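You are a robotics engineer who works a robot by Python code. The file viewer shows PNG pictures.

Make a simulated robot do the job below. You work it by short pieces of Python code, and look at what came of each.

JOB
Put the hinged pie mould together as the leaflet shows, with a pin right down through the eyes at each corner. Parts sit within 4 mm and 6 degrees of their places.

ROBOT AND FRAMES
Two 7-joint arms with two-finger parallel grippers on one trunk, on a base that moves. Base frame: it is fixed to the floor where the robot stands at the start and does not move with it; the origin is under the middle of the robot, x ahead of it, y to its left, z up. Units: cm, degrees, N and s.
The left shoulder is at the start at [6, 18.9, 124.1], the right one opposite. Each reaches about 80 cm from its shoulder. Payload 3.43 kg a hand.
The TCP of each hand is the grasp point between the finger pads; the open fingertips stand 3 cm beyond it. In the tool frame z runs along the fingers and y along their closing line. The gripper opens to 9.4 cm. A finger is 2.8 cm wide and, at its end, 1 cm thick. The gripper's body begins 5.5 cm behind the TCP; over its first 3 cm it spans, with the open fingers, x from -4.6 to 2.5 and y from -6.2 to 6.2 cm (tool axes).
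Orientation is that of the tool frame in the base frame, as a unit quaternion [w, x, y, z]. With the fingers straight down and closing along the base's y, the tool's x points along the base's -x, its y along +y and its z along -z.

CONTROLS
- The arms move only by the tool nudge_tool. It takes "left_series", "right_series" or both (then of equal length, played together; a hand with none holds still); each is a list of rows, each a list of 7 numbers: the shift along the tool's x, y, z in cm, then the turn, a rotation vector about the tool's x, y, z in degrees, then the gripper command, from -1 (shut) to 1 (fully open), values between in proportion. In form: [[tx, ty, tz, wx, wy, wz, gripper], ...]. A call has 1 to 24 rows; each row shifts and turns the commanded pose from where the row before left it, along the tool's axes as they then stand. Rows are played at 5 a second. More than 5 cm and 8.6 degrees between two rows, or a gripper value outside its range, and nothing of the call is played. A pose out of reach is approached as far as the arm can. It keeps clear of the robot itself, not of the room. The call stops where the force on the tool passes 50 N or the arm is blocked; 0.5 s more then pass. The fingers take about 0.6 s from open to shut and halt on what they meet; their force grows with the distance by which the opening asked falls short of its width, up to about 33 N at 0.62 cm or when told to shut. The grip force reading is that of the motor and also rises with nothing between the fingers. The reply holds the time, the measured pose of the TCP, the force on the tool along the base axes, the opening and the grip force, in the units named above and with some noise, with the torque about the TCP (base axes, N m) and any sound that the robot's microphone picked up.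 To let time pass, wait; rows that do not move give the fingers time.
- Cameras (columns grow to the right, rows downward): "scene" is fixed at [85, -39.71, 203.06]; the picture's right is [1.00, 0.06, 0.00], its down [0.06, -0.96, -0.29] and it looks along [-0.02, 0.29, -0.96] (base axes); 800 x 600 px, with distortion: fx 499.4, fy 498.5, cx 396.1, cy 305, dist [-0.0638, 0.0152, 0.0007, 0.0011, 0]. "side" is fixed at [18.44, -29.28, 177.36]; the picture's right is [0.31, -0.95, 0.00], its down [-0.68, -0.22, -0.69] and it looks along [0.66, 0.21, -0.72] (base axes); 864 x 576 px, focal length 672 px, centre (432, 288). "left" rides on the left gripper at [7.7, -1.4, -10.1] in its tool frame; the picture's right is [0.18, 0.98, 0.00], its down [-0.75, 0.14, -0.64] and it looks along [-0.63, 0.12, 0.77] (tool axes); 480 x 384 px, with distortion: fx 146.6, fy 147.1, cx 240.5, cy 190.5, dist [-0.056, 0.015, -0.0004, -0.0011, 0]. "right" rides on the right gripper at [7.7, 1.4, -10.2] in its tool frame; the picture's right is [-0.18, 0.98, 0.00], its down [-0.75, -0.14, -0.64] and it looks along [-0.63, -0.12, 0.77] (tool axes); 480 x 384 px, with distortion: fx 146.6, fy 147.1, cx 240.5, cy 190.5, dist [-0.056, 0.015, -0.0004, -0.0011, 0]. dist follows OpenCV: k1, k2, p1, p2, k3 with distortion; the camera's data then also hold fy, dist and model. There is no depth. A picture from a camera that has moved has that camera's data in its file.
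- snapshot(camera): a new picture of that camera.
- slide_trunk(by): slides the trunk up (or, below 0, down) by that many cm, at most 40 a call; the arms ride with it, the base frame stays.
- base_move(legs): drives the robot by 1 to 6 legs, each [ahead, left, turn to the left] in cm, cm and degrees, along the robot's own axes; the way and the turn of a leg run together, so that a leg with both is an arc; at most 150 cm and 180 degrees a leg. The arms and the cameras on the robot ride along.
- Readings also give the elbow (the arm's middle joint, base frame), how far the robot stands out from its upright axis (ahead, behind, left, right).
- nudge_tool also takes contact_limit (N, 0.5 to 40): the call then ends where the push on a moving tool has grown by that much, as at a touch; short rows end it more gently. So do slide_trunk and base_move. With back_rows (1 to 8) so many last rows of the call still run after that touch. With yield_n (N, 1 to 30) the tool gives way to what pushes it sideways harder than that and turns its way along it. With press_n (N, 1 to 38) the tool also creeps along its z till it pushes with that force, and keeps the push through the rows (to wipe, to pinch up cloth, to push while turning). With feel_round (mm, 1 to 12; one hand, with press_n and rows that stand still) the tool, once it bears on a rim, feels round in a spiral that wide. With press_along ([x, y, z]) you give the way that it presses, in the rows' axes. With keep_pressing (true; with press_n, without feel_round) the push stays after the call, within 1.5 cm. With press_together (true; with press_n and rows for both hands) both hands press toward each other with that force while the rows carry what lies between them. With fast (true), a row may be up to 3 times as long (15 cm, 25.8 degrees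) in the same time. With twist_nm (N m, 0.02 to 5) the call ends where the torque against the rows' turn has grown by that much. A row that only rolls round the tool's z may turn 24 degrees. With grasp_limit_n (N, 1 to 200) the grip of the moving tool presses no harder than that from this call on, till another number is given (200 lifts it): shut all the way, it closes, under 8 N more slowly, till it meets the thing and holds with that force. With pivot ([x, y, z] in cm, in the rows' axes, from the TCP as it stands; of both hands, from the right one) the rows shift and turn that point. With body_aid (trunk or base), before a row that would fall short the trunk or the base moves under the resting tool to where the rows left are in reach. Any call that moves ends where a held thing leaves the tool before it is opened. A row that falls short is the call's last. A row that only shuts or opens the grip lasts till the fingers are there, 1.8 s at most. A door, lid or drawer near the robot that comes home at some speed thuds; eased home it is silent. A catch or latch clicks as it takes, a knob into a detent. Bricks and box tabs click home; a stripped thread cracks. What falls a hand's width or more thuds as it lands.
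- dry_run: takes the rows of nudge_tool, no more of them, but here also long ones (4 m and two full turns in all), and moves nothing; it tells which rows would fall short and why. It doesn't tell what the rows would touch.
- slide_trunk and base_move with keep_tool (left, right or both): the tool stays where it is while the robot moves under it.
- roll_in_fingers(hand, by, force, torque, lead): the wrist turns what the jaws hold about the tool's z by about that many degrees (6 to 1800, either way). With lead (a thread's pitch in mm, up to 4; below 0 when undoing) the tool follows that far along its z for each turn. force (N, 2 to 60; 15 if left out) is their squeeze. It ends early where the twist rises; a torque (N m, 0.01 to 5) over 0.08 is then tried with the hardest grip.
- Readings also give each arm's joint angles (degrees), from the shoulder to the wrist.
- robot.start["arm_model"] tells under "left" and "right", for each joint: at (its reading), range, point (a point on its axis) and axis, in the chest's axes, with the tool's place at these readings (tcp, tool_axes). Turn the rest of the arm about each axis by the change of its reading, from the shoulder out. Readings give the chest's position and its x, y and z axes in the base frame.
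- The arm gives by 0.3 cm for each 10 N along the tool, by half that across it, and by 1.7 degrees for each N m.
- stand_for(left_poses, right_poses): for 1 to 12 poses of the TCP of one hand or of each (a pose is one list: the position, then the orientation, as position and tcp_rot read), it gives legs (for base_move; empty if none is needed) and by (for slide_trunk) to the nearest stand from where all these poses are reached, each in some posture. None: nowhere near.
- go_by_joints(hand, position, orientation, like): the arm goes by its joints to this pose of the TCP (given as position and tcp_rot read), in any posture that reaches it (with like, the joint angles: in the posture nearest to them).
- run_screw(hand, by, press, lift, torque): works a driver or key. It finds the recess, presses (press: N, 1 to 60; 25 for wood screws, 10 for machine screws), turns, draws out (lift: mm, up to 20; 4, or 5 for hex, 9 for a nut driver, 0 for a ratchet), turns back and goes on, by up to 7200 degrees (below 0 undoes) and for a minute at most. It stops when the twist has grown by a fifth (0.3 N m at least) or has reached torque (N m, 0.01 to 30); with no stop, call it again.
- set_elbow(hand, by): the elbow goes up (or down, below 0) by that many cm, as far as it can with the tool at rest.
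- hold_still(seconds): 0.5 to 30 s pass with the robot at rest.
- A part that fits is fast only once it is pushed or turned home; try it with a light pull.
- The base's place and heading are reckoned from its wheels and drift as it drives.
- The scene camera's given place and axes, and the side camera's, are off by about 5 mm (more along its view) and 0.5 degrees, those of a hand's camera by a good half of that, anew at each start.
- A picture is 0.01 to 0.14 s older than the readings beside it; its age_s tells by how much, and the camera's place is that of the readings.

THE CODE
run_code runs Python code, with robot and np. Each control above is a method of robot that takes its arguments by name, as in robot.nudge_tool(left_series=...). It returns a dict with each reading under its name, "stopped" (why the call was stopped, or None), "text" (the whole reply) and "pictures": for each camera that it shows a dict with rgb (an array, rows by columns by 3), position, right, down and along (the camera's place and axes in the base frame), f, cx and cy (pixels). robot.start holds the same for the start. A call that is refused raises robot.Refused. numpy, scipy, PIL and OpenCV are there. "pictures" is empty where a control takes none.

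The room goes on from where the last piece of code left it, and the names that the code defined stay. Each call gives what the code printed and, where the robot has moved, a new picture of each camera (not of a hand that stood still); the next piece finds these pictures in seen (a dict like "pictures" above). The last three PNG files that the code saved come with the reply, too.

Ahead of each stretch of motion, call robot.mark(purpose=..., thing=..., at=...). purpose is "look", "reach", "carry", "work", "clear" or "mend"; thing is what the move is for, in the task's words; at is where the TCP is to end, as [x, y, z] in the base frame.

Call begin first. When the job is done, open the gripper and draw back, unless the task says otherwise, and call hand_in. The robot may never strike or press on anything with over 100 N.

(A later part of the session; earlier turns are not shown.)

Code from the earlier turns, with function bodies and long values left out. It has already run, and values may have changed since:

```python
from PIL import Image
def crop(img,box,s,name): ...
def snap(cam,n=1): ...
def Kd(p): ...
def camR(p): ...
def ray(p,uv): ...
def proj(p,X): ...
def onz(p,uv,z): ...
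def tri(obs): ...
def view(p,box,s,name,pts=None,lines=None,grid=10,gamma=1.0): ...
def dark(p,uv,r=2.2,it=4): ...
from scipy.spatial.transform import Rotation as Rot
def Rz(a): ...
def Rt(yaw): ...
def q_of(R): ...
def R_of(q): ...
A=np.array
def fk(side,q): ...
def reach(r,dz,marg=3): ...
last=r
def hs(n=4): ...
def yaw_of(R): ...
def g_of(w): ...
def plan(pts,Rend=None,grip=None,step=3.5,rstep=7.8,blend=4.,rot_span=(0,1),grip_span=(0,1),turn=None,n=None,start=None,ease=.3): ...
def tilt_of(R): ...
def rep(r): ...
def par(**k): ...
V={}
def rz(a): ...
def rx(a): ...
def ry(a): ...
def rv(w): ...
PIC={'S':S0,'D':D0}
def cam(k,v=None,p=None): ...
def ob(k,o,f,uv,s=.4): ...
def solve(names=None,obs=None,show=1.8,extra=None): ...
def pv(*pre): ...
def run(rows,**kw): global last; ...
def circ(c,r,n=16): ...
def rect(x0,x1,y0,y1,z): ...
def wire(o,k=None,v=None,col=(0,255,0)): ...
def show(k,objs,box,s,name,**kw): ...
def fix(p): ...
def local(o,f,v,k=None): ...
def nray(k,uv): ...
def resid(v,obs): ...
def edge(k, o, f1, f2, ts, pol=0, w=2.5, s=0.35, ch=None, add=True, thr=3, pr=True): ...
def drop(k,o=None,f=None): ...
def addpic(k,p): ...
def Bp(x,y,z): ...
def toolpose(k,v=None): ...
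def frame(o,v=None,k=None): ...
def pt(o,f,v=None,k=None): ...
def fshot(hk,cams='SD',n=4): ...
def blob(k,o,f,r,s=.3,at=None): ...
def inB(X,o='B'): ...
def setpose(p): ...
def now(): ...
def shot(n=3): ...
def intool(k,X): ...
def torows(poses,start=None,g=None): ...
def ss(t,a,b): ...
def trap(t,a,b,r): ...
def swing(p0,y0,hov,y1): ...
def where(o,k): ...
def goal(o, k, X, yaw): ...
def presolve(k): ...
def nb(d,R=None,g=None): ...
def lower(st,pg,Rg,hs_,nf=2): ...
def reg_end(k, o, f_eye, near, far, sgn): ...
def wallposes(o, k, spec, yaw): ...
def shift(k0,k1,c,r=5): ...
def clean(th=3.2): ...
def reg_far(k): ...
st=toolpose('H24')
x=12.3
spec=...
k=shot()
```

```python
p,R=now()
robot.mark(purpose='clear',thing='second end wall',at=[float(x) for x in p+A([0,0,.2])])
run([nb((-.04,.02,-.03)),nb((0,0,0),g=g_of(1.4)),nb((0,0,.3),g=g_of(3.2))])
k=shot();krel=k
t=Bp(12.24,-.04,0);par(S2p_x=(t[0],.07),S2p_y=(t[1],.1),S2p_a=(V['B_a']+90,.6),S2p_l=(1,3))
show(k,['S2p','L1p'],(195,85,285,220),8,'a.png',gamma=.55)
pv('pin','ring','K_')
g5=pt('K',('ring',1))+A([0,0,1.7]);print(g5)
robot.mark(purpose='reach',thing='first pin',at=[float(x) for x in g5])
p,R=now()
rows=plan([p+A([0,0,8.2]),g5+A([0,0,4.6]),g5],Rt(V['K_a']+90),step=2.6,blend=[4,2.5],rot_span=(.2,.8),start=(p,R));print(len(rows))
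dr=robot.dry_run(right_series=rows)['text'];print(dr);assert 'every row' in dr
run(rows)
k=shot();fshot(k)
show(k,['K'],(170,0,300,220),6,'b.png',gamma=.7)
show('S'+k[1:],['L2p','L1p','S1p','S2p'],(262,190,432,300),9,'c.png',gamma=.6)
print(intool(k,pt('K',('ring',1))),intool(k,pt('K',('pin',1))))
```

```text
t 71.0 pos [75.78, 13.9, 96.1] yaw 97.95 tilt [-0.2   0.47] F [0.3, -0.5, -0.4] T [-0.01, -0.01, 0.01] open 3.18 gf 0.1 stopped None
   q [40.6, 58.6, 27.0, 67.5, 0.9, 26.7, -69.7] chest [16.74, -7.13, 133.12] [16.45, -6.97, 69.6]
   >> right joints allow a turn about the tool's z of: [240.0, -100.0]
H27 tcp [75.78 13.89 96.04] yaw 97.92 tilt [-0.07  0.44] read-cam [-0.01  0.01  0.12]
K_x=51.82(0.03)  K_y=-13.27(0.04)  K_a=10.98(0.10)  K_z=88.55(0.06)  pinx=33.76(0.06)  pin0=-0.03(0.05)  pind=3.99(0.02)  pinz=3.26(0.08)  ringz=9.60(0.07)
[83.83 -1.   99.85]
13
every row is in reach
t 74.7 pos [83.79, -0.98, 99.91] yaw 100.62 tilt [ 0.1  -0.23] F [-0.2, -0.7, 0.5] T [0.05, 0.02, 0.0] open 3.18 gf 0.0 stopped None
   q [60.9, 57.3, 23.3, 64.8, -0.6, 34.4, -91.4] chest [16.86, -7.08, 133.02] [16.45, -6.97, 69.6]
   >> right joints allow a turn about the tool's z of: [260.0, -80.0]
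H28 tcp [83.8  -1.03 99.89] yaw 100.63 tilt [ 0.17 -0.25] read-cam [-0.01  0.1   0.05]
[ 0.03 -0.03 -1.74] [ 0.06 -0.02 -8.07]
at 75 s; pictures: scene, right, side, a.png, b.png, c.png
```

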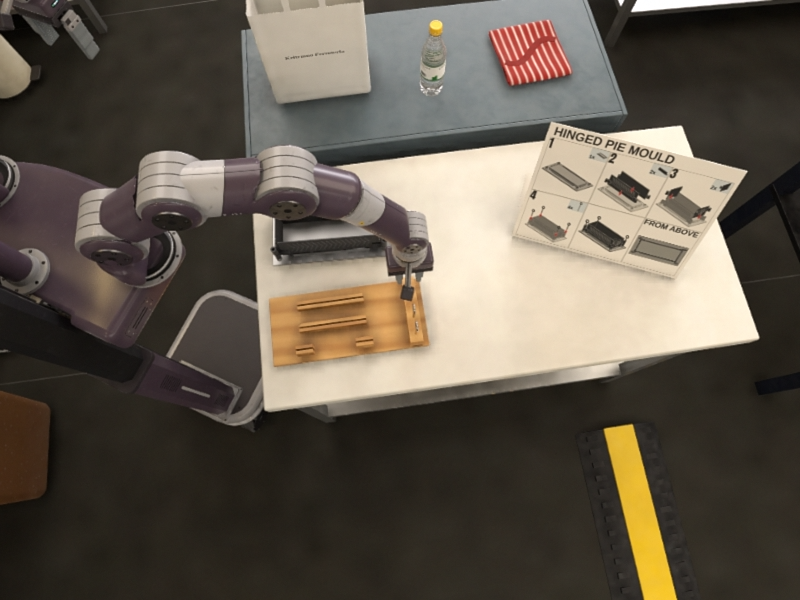

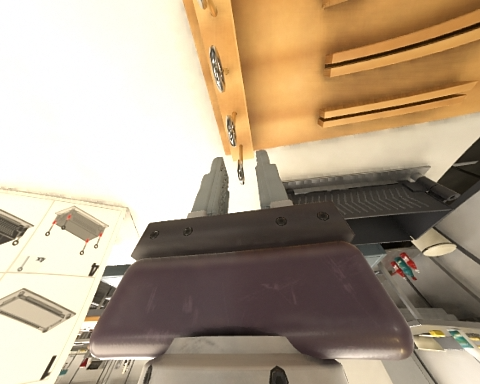

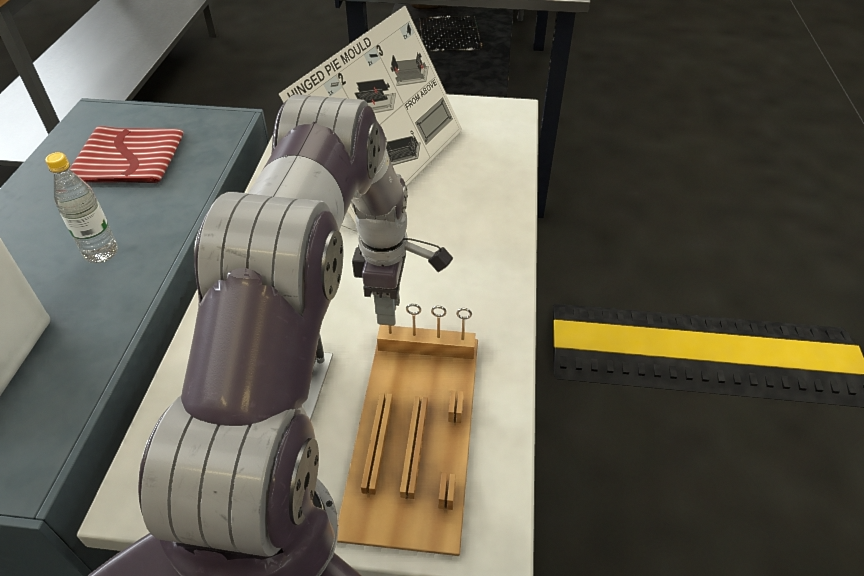

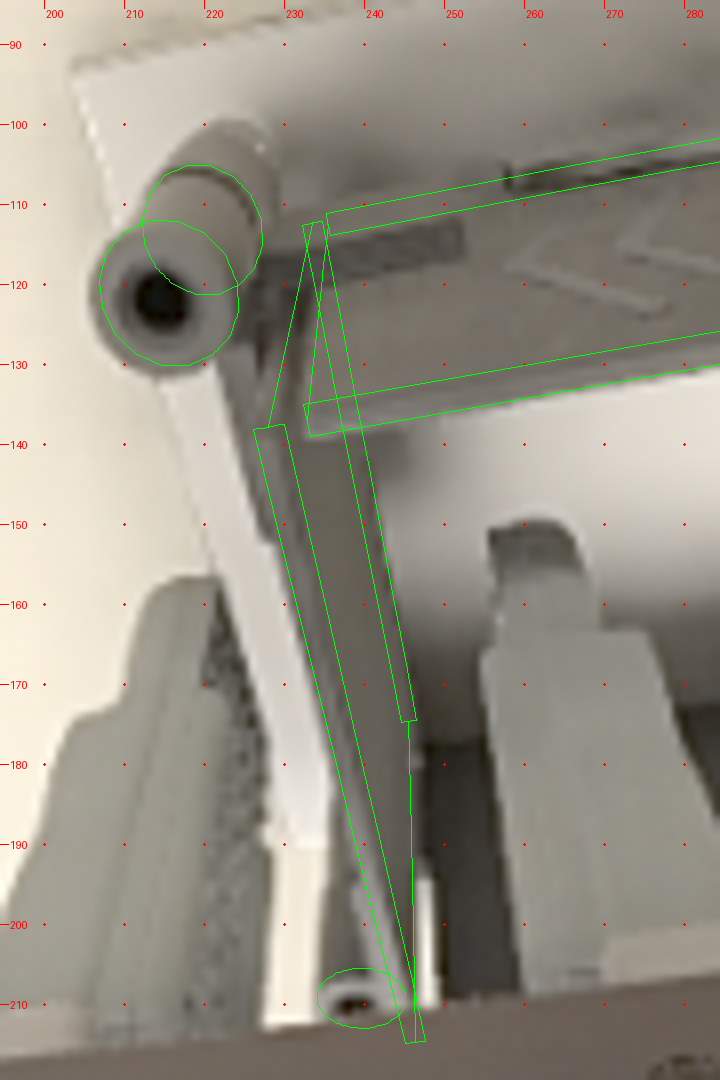

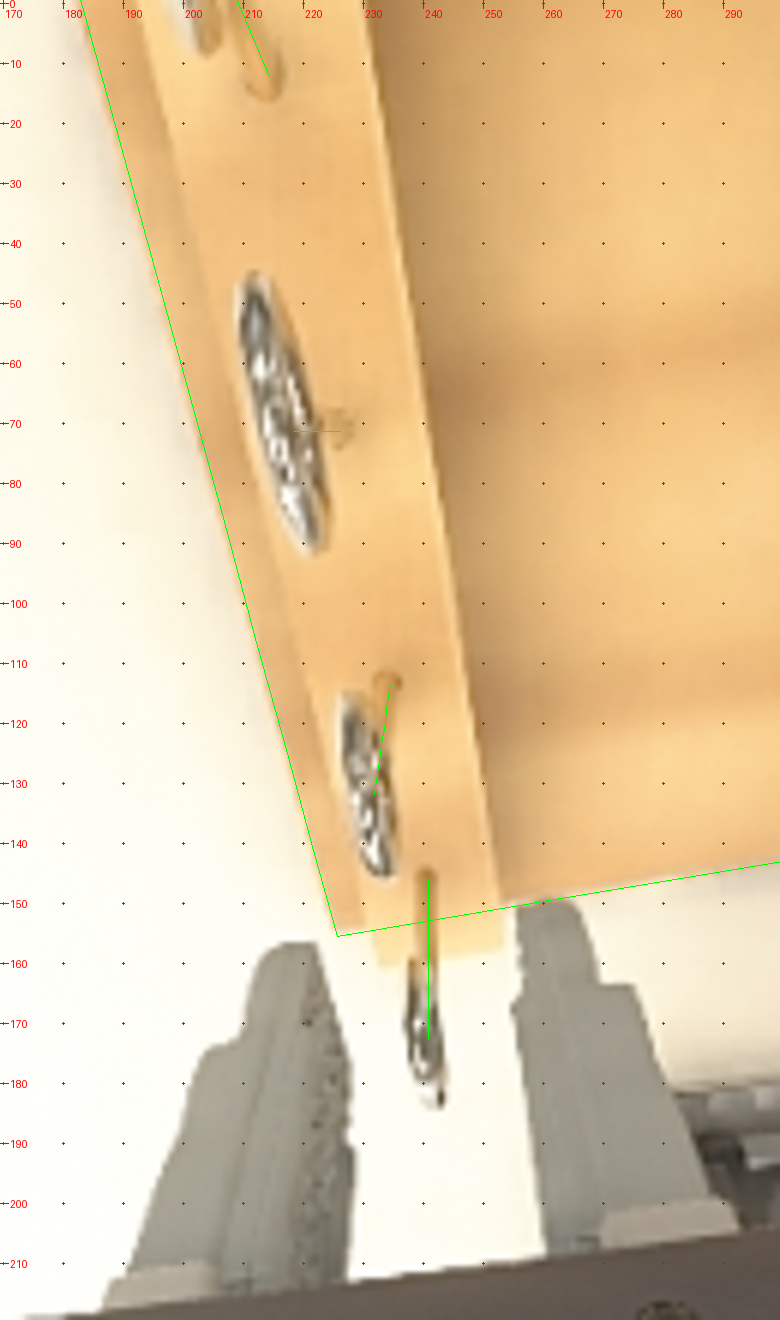

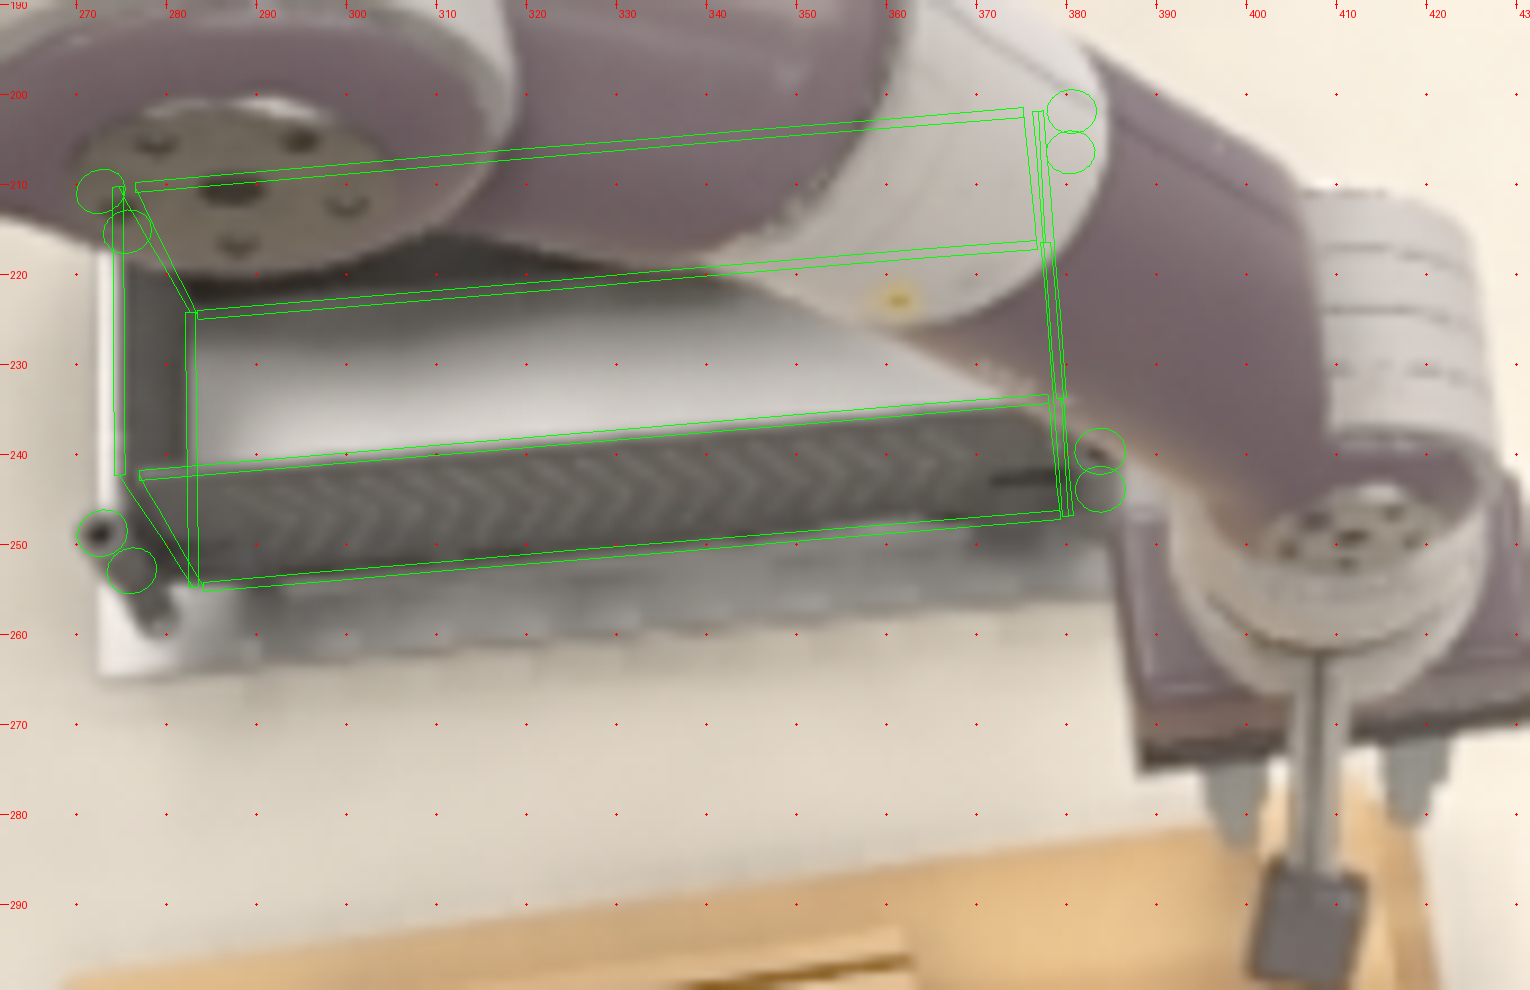

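```python
for o,f,a,s in [('S2p',('eye',-1),(214.7,122),.3),('S2p',('eye',1),(238.6,210.1),.5),('B',('plate',1,-1),(203.1,93),.5),('L1p',('top',1,1),(232.8,139.5),.6)]: ob('H27',o,f,a,s)
edge('H27','L1p',('top',-1,1),('top',1,1),[.93,.8,.6,.45],1);edge('H27','S2p',('top',-1,-1),('top',1,-1),[.25,.35,.45],-1)
for f,a in [(('pin',1),(240.6,145.8)),(('pin',2),(234,113.2)),(('pin',3),(225.8,71)),(('pin',4),(213.8,12.5))]: ob('H28','K',f,a,.5)
for f,a in [(('ring',1),(240.3,171.8)),(('ring',2),(230.8,131.3)),(('ring',3),(216.7,70.3))]: ob('H28','K',f,a,.7)
solve(show=2.7);where('S2p',None)
rg=intool('H28',pt('K',('ring',1)));print(rg,intool('H28',pt('K',('pin',1))))
run([[0,float(rg[1]+.02),0,0,0,-.2,g_of(1.6)],[0,0,0,0,0,0,-1]])
assert last['right_grip_force']>20
kg=shot()
p,R=now();E=pt('S2p',('eye',-1));hov=np.r_[E[:2],107.3]
robot.mark(purpose='carry',thing='first pin',at=[float(E[0]),float(E[1]),99.7])
rows=plan([p+A([0,0,9.3]),hov+A([0,0,1.9]),hov],Rt(V['B_a']),step=2.2,blend=[4.5,1.8],rot_span=(.22,.97),start=(p,R));print(len(rows))
dr=robot.dry_run(right_series=rows)['text'];print(dr);assert 'every row' in dr
run(rows)
k=shot();fshot(k)
Image.fromarray(np.hstack([A(view(PIC[kg],(215,100,265,180),14,None,gamma=.7)),A(show(k,['S2p'],(215,100,265,180),14,None,gamma=.7))])).save('a.png')
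show(k,['B','L1p','L2p','S1p','S2p'],(150,0,380,220),6,'b.png',gamma=.7)
a=view(PIC['S'+k[1:]],(355,195,405,265),14,None,gamma=.7);d=view(PIC['D'+k[1:]],(285,290,335,360),14,None,gamma=.7)
Image.fromarray(np.hstack([A(a),A(d)])).save('c.png')
```

```text
H27 L1p ('top', -1, 1) ('top', 1, 1) [0.6, 0.6, 0.8, 0.8]
H27 S2p ('top', -1, -1) ('top', 1, -1) [-0.9, -0.9, -1.0]
rms 0.47174567149122626
S2p ('bot', -1) [12.26 -4.3   0.  ]
S2p ('bot', 1) [12.28  4.22  0.  ]
S2p ('eye', -1) [13.3  -5.14  5.9 ]
S2p ('eye', 1) [13.32  5.06  5.9 ]
S2p ('top', 0) [12.41 -0.04  7.58]
[-0.02 -0.09 -1.78] [ 0.01 -0.08 -8.14]
t 75.4 pos [83.79, -0.95, 99.91] yaw 101.12 tilt [ 0.12 -0.4 ] F [-0.4, -0.1, -0.4] T [-0.01, 0.02, 0.02] open 0.37 gf 33.3 stopped None
   q [60.8, 57.4, 23.2, 64.7, -0.6, 34.5, -91.8] chest [16.86, -7.08, 133.03] [16.45, -6.97, 69.6]
   >> right joints allow a turn about the tool's z of: [260.0, -80.0]
H29 tcp [83.82 -0.97 99.92] yaw 101.11 tilt [ 0.17 -0.34] read-cam [-0.06  0.05 -0.02]
16
every row is in reach
t 79.1 pos [77.8, 9.27, 107.29] yaw 7.91 tilt [-0.22 -0.13] F [-0.2, -0.2, 0.1] T [-0.01, -0.04, -0.02] open 0.37 gf 33.3 stopped None
   q [47.0, 40.7, 26.3, 78.0, 0.1, 34.9, 14.6] chest [16.85, -7.03, 133.03] [16.45, -6.97, 69.6]
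   >> right joints allow a turn about the tool's z of: [150.0, -180.0]
H30 tcp [ 77.78   9.17 107.33] yaw 7.88 tilt [-0.14 -0.11] read-cam [ 0.04  0.21 -0.07]
at 79 s; pictures: scene, right, side, a.png, b.png, c.png
```

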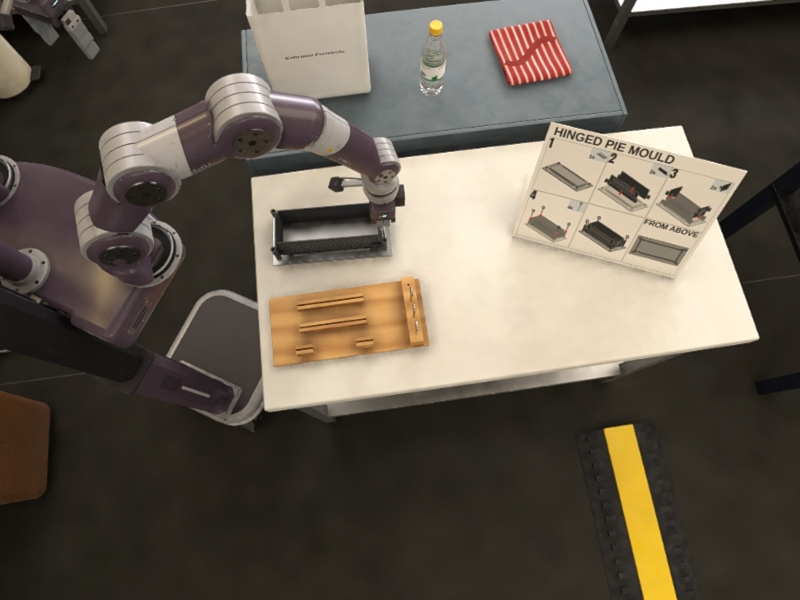

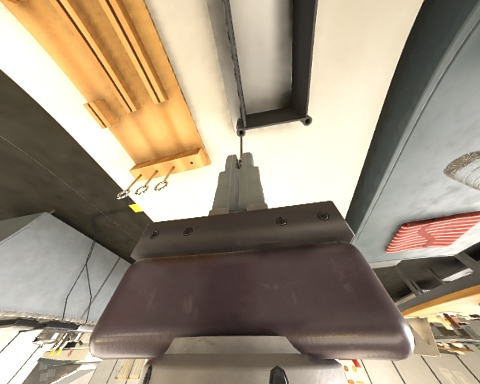

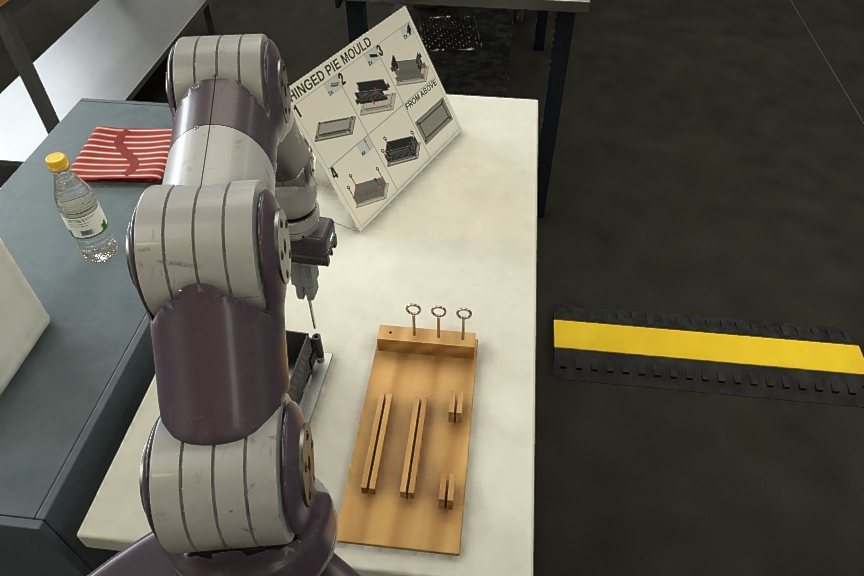

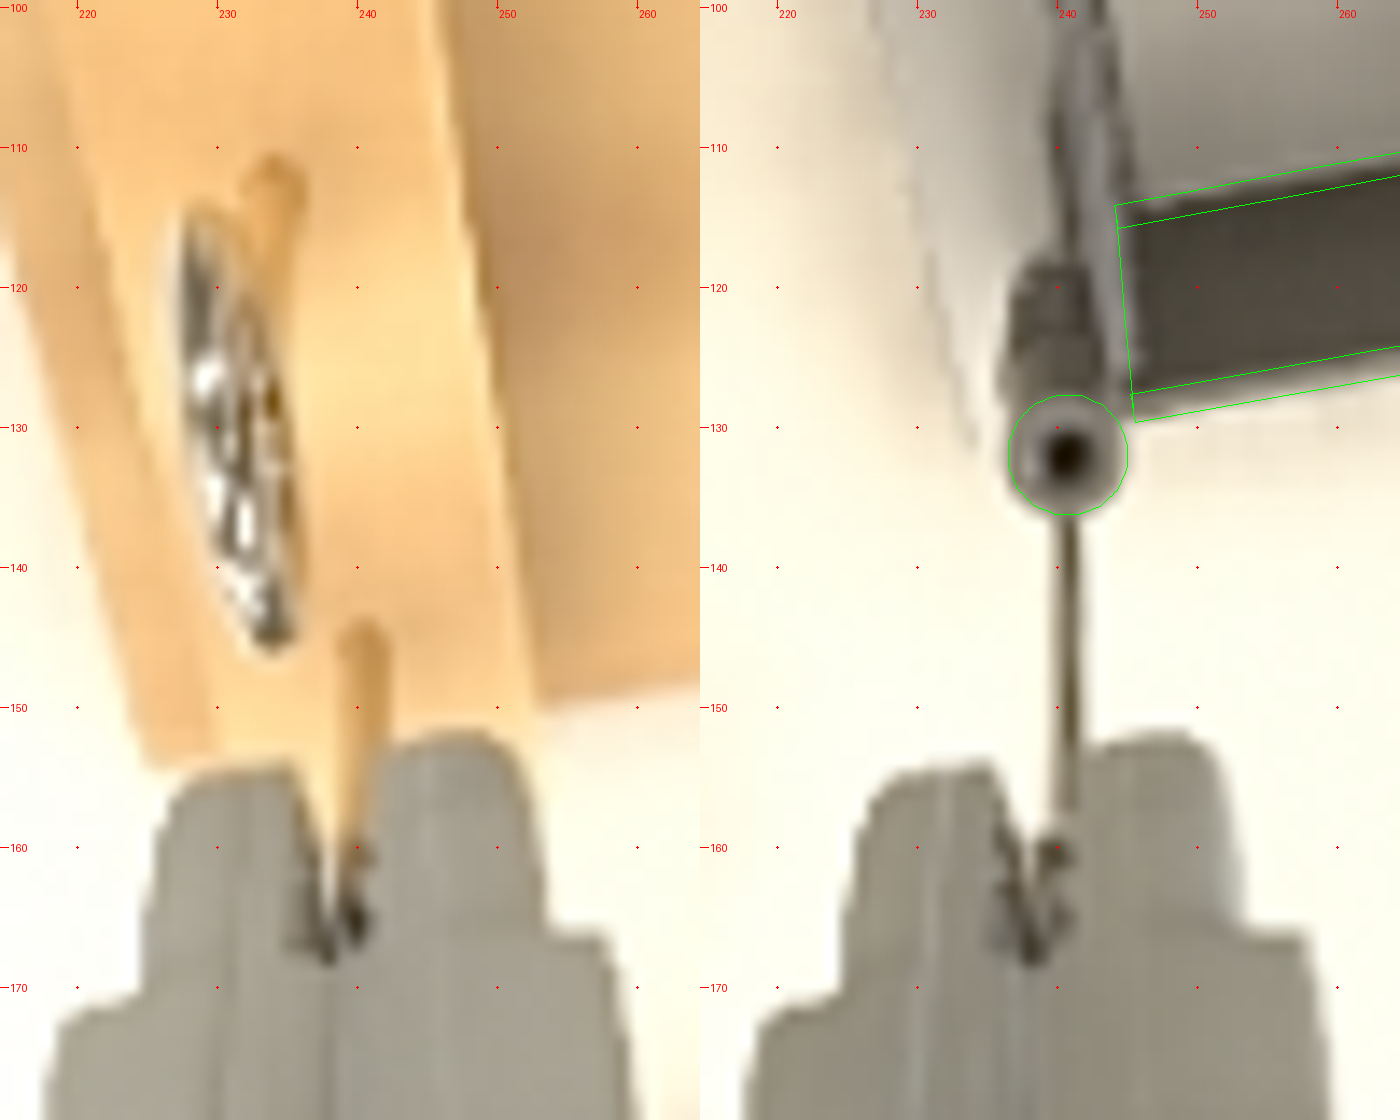

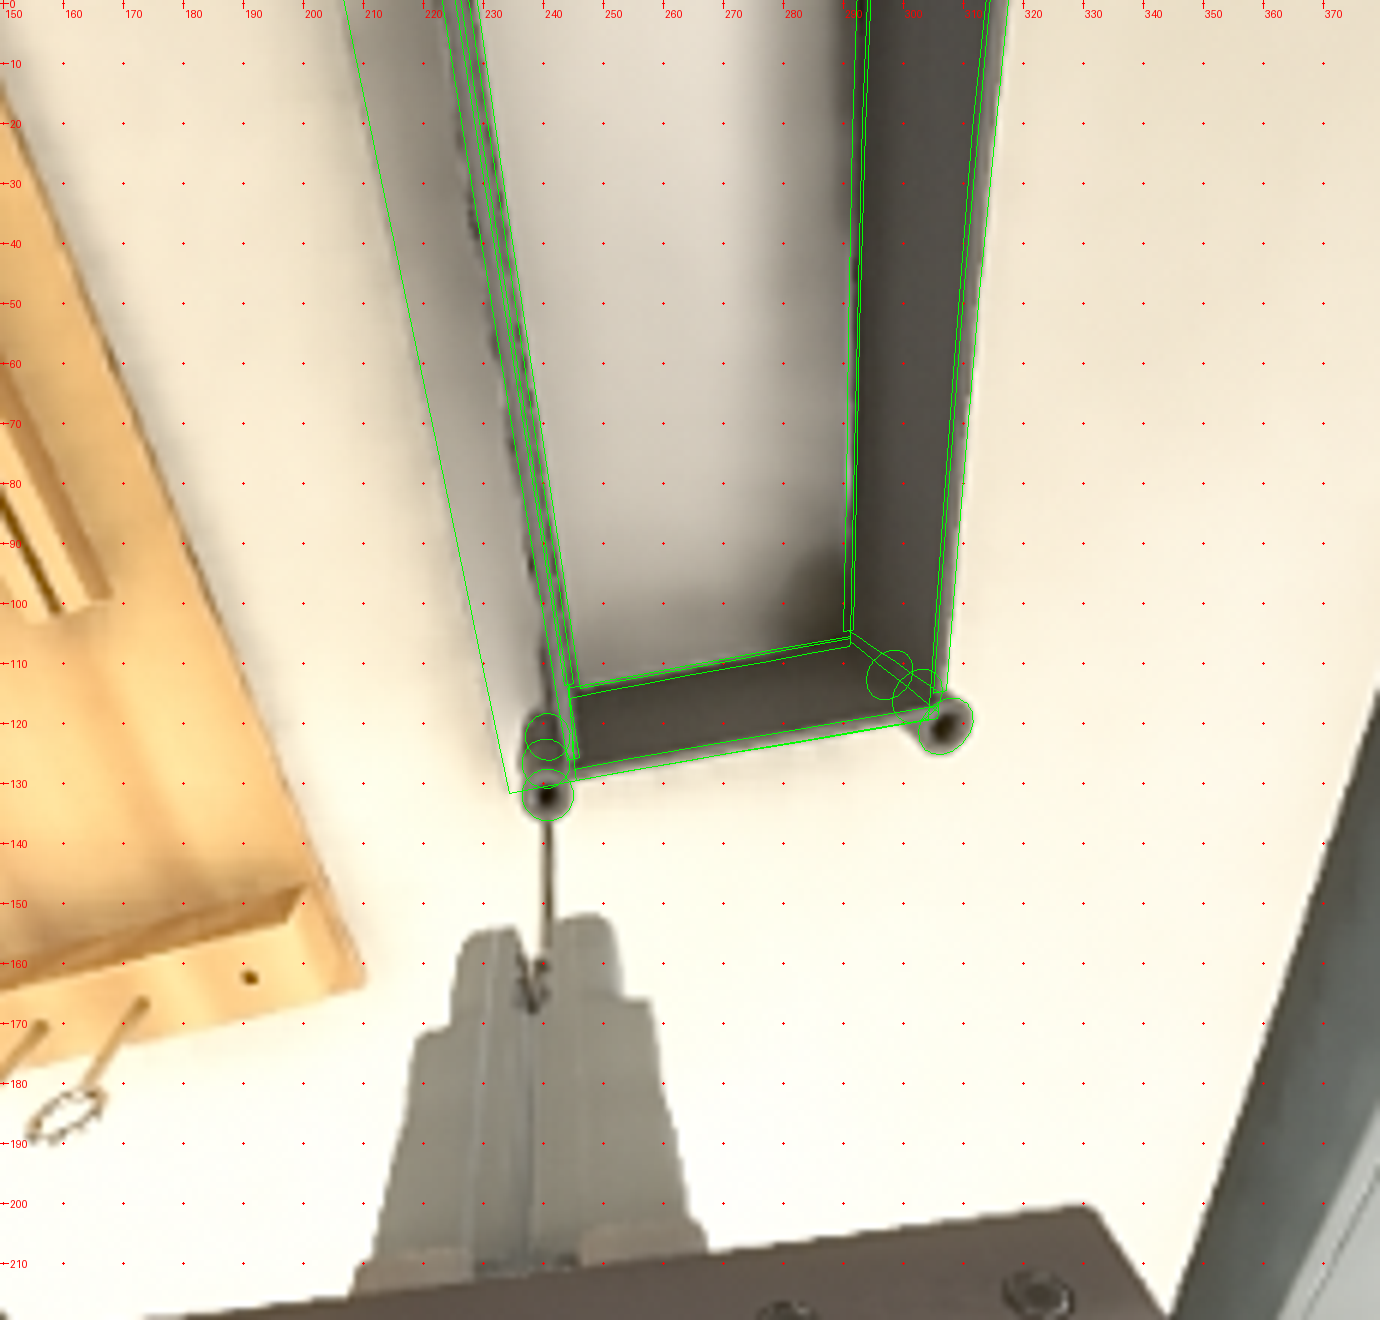

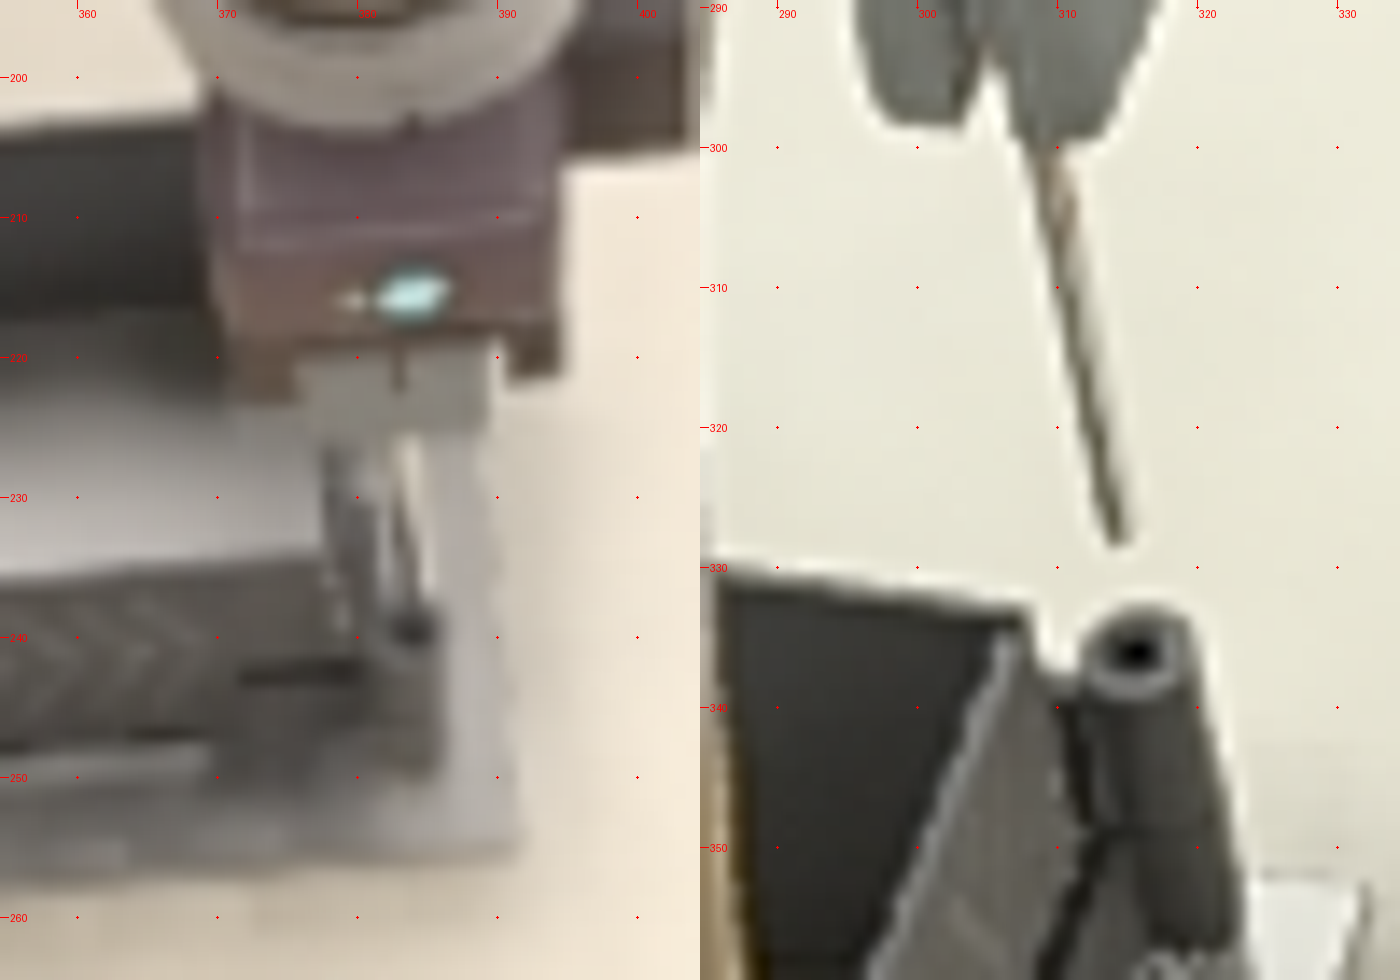

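```python
_local2=local
def local(o,f,v,k=None):
    if o[0]=='P': return (0,0,-f[1]*v['PL'])
    return _local2(o,f,v)
par(PL=(9.4,.4))
def newpin(o,rg): par(**{o+'_x':(rg[0],.08),o+'_y':(-.02,.05),o+'_z':(rg[2],.08),o+'_a':(0,.1),o+'_l':(0,.6),o+'_p':(0,.6)})
newpin('P1h',rg+A([-.04,0,-.02]))
AX=('line',('ax',0),('ax',1))
for uv in [(240.7,140),(240.6,150)]: ob('H30','P1h',AX,uv,.3)
ob('D30','P1h',('ax',1),(314.3,328.2),.4);ob('D30','P1h',AX,(309.6,302),.4)
for uv in [(383.6,228),(384.3,236)]: ob('S30','P1h',AX,uv,.3)
ob('H29','P1h',AX,(240.5,146),.4)
for f,a in [(('pin',1),(240.5,145.4)),(('pin',2),(234,112.9))]: ob('H29','K',f,a,.5)
blob('H30','S2p',('eye',-1),2);blob('H30','S2p',('eye',1),2);blob('D30','S2p',('eye',-1),2.5)
edge('H30','L2p',('top',1,-1),('top',-1,-1),[.55,.7,.85,.95],1);blob('H30','K',('pin',1),1.8,s=.4)
solve(show=2.7);pv('P1h','PL')
print('tip',inB(pt('P1h',('ax',1),None,'H30')),'ring',inB(pt('P1h',('ax',0),None,'H30')),'eye',inB(pt('S2p',('eye',-1))),'low',inB(pt('L1p',('eye',1))),V['EX'],V['EY'])
```

```text
H30 S2p ('eye', -1) [240.73 132.06] [-0.05 -0.02]
H30 S2p ('eye', 1) [306.64 120.7 ] [-0.49  0.07]
D30 S2p ('eye', -1) [315.54 336.11] [-0.21 -0.12]
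H30 L2p ('top', 1, -1) ('top', -1, -1) [0.2, -0.2, -0.3]
H30 K ('pin', 1) [191.24 162.54] [-0.    0.46]
rms 0.47104333402927945
PL=9.40(0.14)  P1h_x=-0.03(0.06)  P1h_y=-0.04(0.04)  P1h_z=-1.80(0.08)  P1h_a=-0.00(0.10)  P1h_l=0.06(0.34)  P1h_p=-0.18(0.45)
tip [13.44 -5.16  7.74] ring [13.44 -5.16 17.14] eye [13.3  -5.14  5.9 ] low [13.19 -5.17  3.54] 13.138635372553654 5.097274708464506
at 79 s; pictures: none, as the robot has not moved
```

```python
def insert(o,k,up,low,boss,zend=-.5,lim=6):
    st=toolpose(k);tip=pt(o,('ax',1),None,k);ring=pt(o,('ax',0),None,k);a=(ring-tip)/np.linalg.norm(ring-tip);w=np.cross(a,[0,0,1.])
    t0=inB(tip);mid=(low[:2]+A(boss))/2;m1=low[:2]*.7+up[:2]*.3
    zs=[t0[2]-.25];
    while zs[-1]>.45: zs.append(zs[-1]-(.4 if zs[-1]>5.6 else .48))
    while zs[-1]>zend: zs.append(zs[-1]-.25)
    P_=[]
    for z in zs:
        xy=[np.interp(z,[1.7,3.3,4.0,5.3,6.6,t0[2]],[mid[i],m1[i],m1[i],up[i],up[i],t0[i]]) for i in (0,1)]
        Q=Rot.from_rotvec(w*np.interp(z,[6.6,t0[2]],[1,0])).as_matrix();P_.append((Bp(*xy,z)+Q@(st[0]-tip),Q@st[1]))
    print(len(zs));run(torows(P_,st),contact_limit=lim)
def pinat(o,k): print('tip',inB(pt(o,('ax',1),None,k)),'ring',inB(pt(o,('ax',0),None,k)))
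robot.mark(purpose='work',thing='first pin',at=[float(x) for x in Bp(13.17,-5.13,11.2)])
insert('P1h','H30',inB(pt('S2p',('eye',-1))),inB(pt('L1p',('eye',1))),(V['EX'],-V['EY']))
k=shot();fshot(k);pinat('P1h',k)
show(k,['B','L1p','L2p','S2p'],(190,60,350,200),7,'a.png',gamma=.7)
a=view(PIC['S'+k[1:]],(355,195,405,265),12,None,gamma=.7);d=view(PIC['D'+k[1:]],(285,300,335,370),12,None,gamma=.7)
Image.fromarray(np.hstack([A(a),A(d)])).save('c.png')
```

```text
20
t 83.5 pos [77.42, 9.29, 99.7] yaw 7.91 tilt [-0.22 -0.13] F [-0.6, -1.0, 1.2] T [-0.15, 0.09, 0.02] open 0.37 gf 32.8 stopped stopped in row 20 (right hand): the force on the tool changed by as much as was asked; the commanded pose now lies on the row's line, as far along as the tool got
   q [46.6, 51.4, 28.2, 72.0, -0.2, 28.5, 15.2] chest [16.81, -7.06, 133.02] [16.45, -6.97, 69.6]
   >> right joints allow a turn about the tool's z of: [150.0, -180.0]
   >> stopped in row 20 (right hand): the force on the tool changed by as much as was asked; the commanded pose now lies on the row's line, as far along as the tool got
H31 tcp [77.46  9.3  99.68] yaw 7.93 tilt [-0.12 -0.2 ] read-cam [-0.08 -0.02  0.04]
tip [13.15 -5.02  0.1 ] ring [13.14 -5.    9.5 ]
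at 84 s; pictures: scene, right, side, a.png, c.png
```

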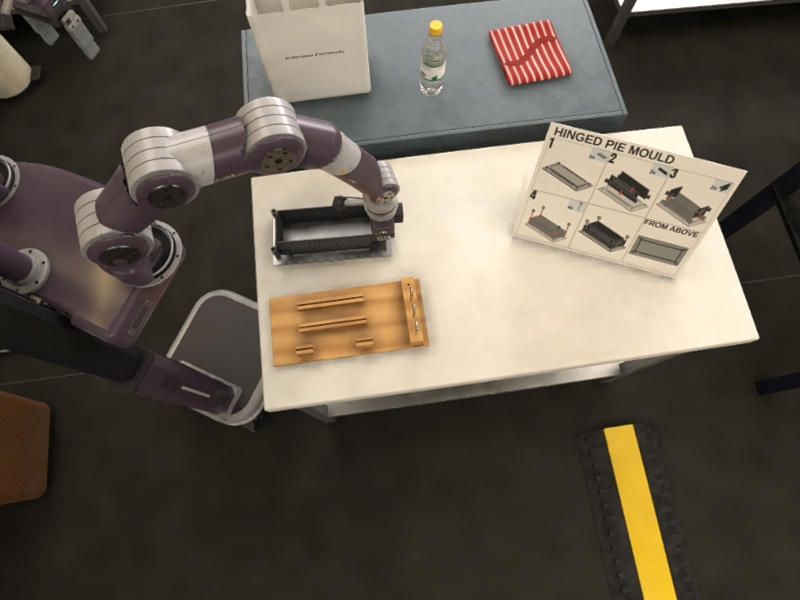

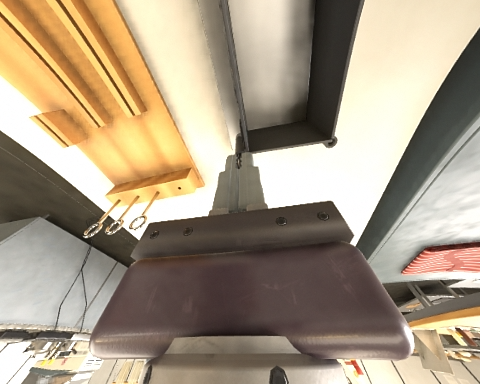

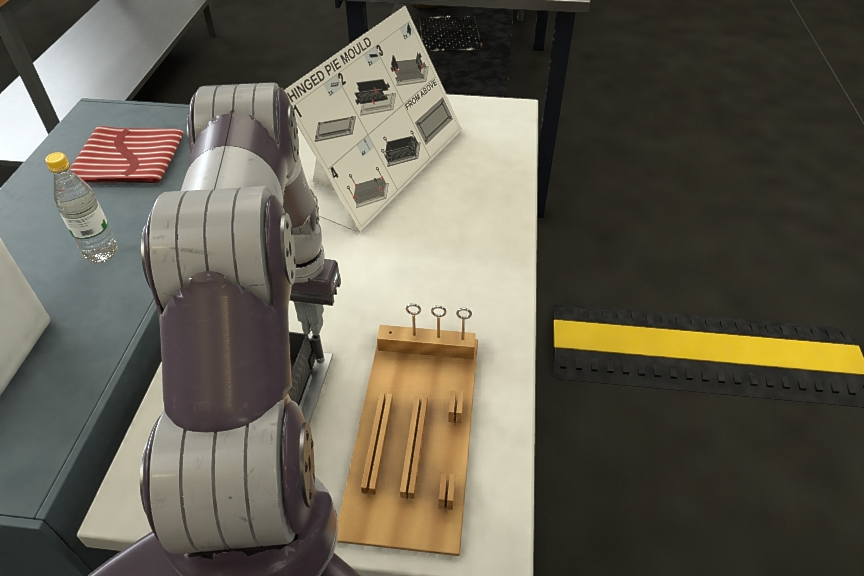

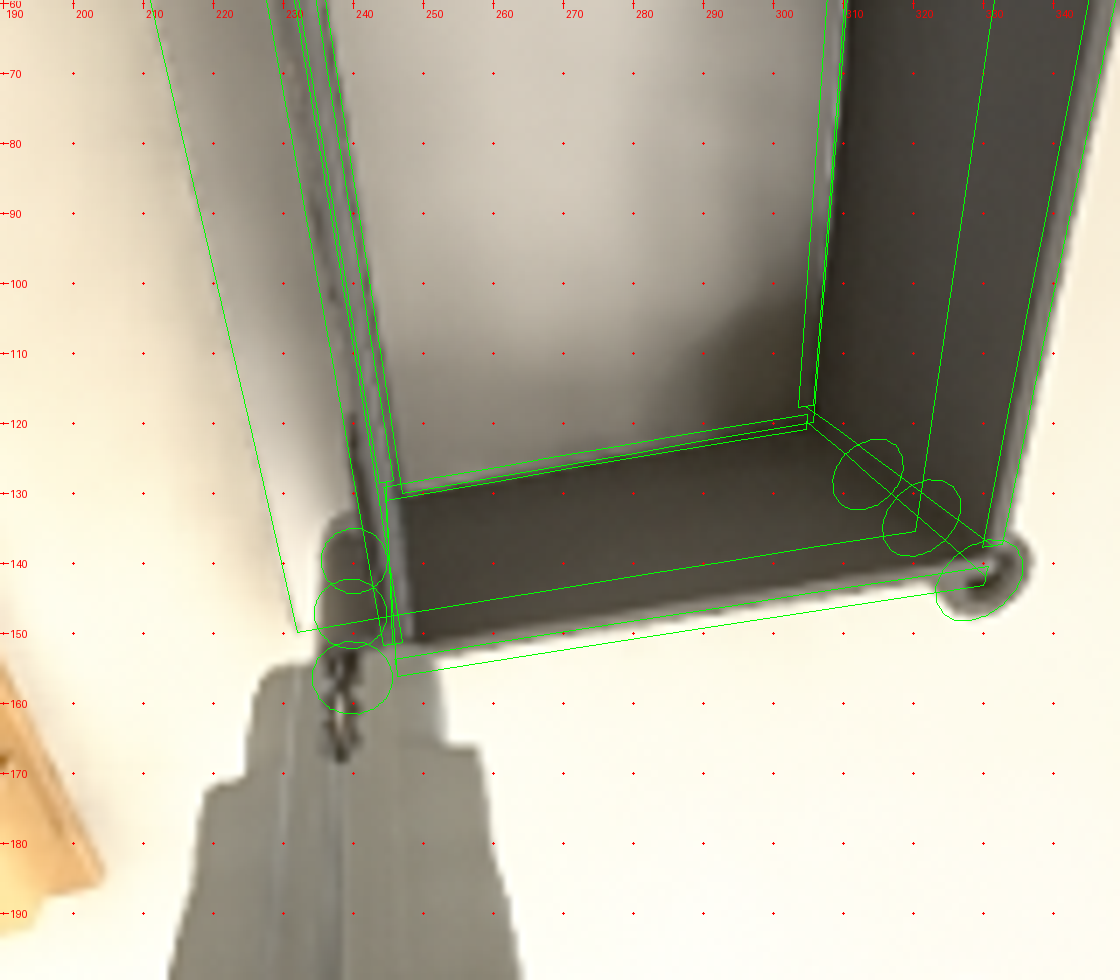

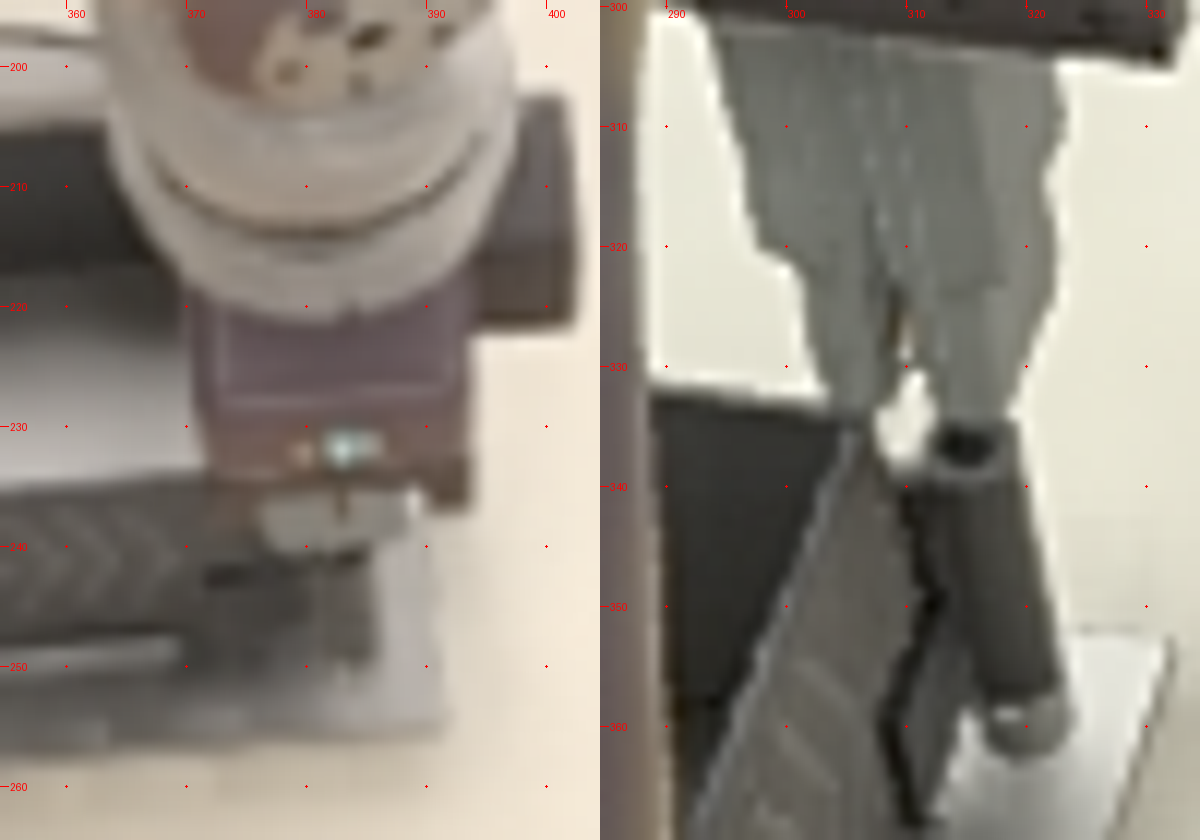

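```python
def release(thing):
    p,R=now();robot.mark(purpose='clear',thing=thing,at=[float(x) for x in p+A([0,0,.3])])
    run([nb((0,0,0),g=g_of(1.3)),nb((0,0,.3),g=g_of(3.0))])
def reachpin(i,thing):
    g=pt('K',('ring',i))+A([0,0,1.75]);robot.mark(purpose='reach',thing=thing,at=[float(x) for x in g])
    p,R=now();Lh=np.linalg.norm((g-p)[:2])+8
    rows=plan([np.r_[p[:2],105.3],np.r_[g[:2],105.3],g],Rt(V['K_a']+90),step=3.0,blend=3,rot_span=(3.2/Lh,1-3.0/Lh),start=(p,R))
    dr=robot.dry_run(right_series=rows)['text'];print(len(rows),dr);assert 'every row' in dr
    run(rows);k=shot();print(intool(k,pt('K',('ring',i))),intool(k,pt('K',('pin',i))));return k
release('first pin');k=shot();krel=k
show(k,['L2p','S2p'],(190,80,350,200),7,'a.png',gamma=.7)
k=reachpin(2,'second pin');fshot(k)
show(k,['K'],(190,30,280,200),8,'b.png',gamma=.8)
show('S'+k[1:],['L2p','L1p','S1p','S2p'],(262,190,432,300),8,'c.png',gamma=.6)
```

```text
t 84.7 pos [77.29, 9.15, 99.95] yaw 8.02 tilt [-0.24  0.21] F [0.3, 1.0, 0.8] T [0.02, -0.01, -0.02] open 2.98 gf 0.0 stopped None
   q [46.9, 50.6, 28.4, 72.7, 0.6, 28.3, 14.1] chest [16.83, -7.03, 133.02] [16.45, -6.97, 69.6]
   >> right joints allow a turn about the tool's z of: [150.0, -180.0]
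H32 tcp [77.36  9.23 99.97] yaw 7.97 tilt [-0.23  0.15] read-cam [-0.15 -0.15 -0.04]
16 every row is in reach
t 88.3 pos [84.68, -4.99, 100.02] yaw 100.87 tilt [ 0.09 -0.07] F [-0.3, 0.7, 0.3] T [0.02, -0.01, 0.0] open 2.98 gf 0.1 stopped None
   q [65.9, 57.6, 23.4, 63.5, -0.2, 35.4, -97.0] chest [16.86, -7.09, 133.03] [16.45, -6.97, 69.6]
   >> right joints allow a turn about the tool's z of: [270.0, -70.0]
H33 tcp [ 84.69  -5.03 100.04] yaw 100.86 tilt [ 0.09 -0.07] read-cam [-0.02  0.07 -0.04]
[ 0.11  0.02 -1.93] [ 0.12  0.03 -8.28]
at 88 s; pictures: scene, right, side, a.png, b.png, c.png
```

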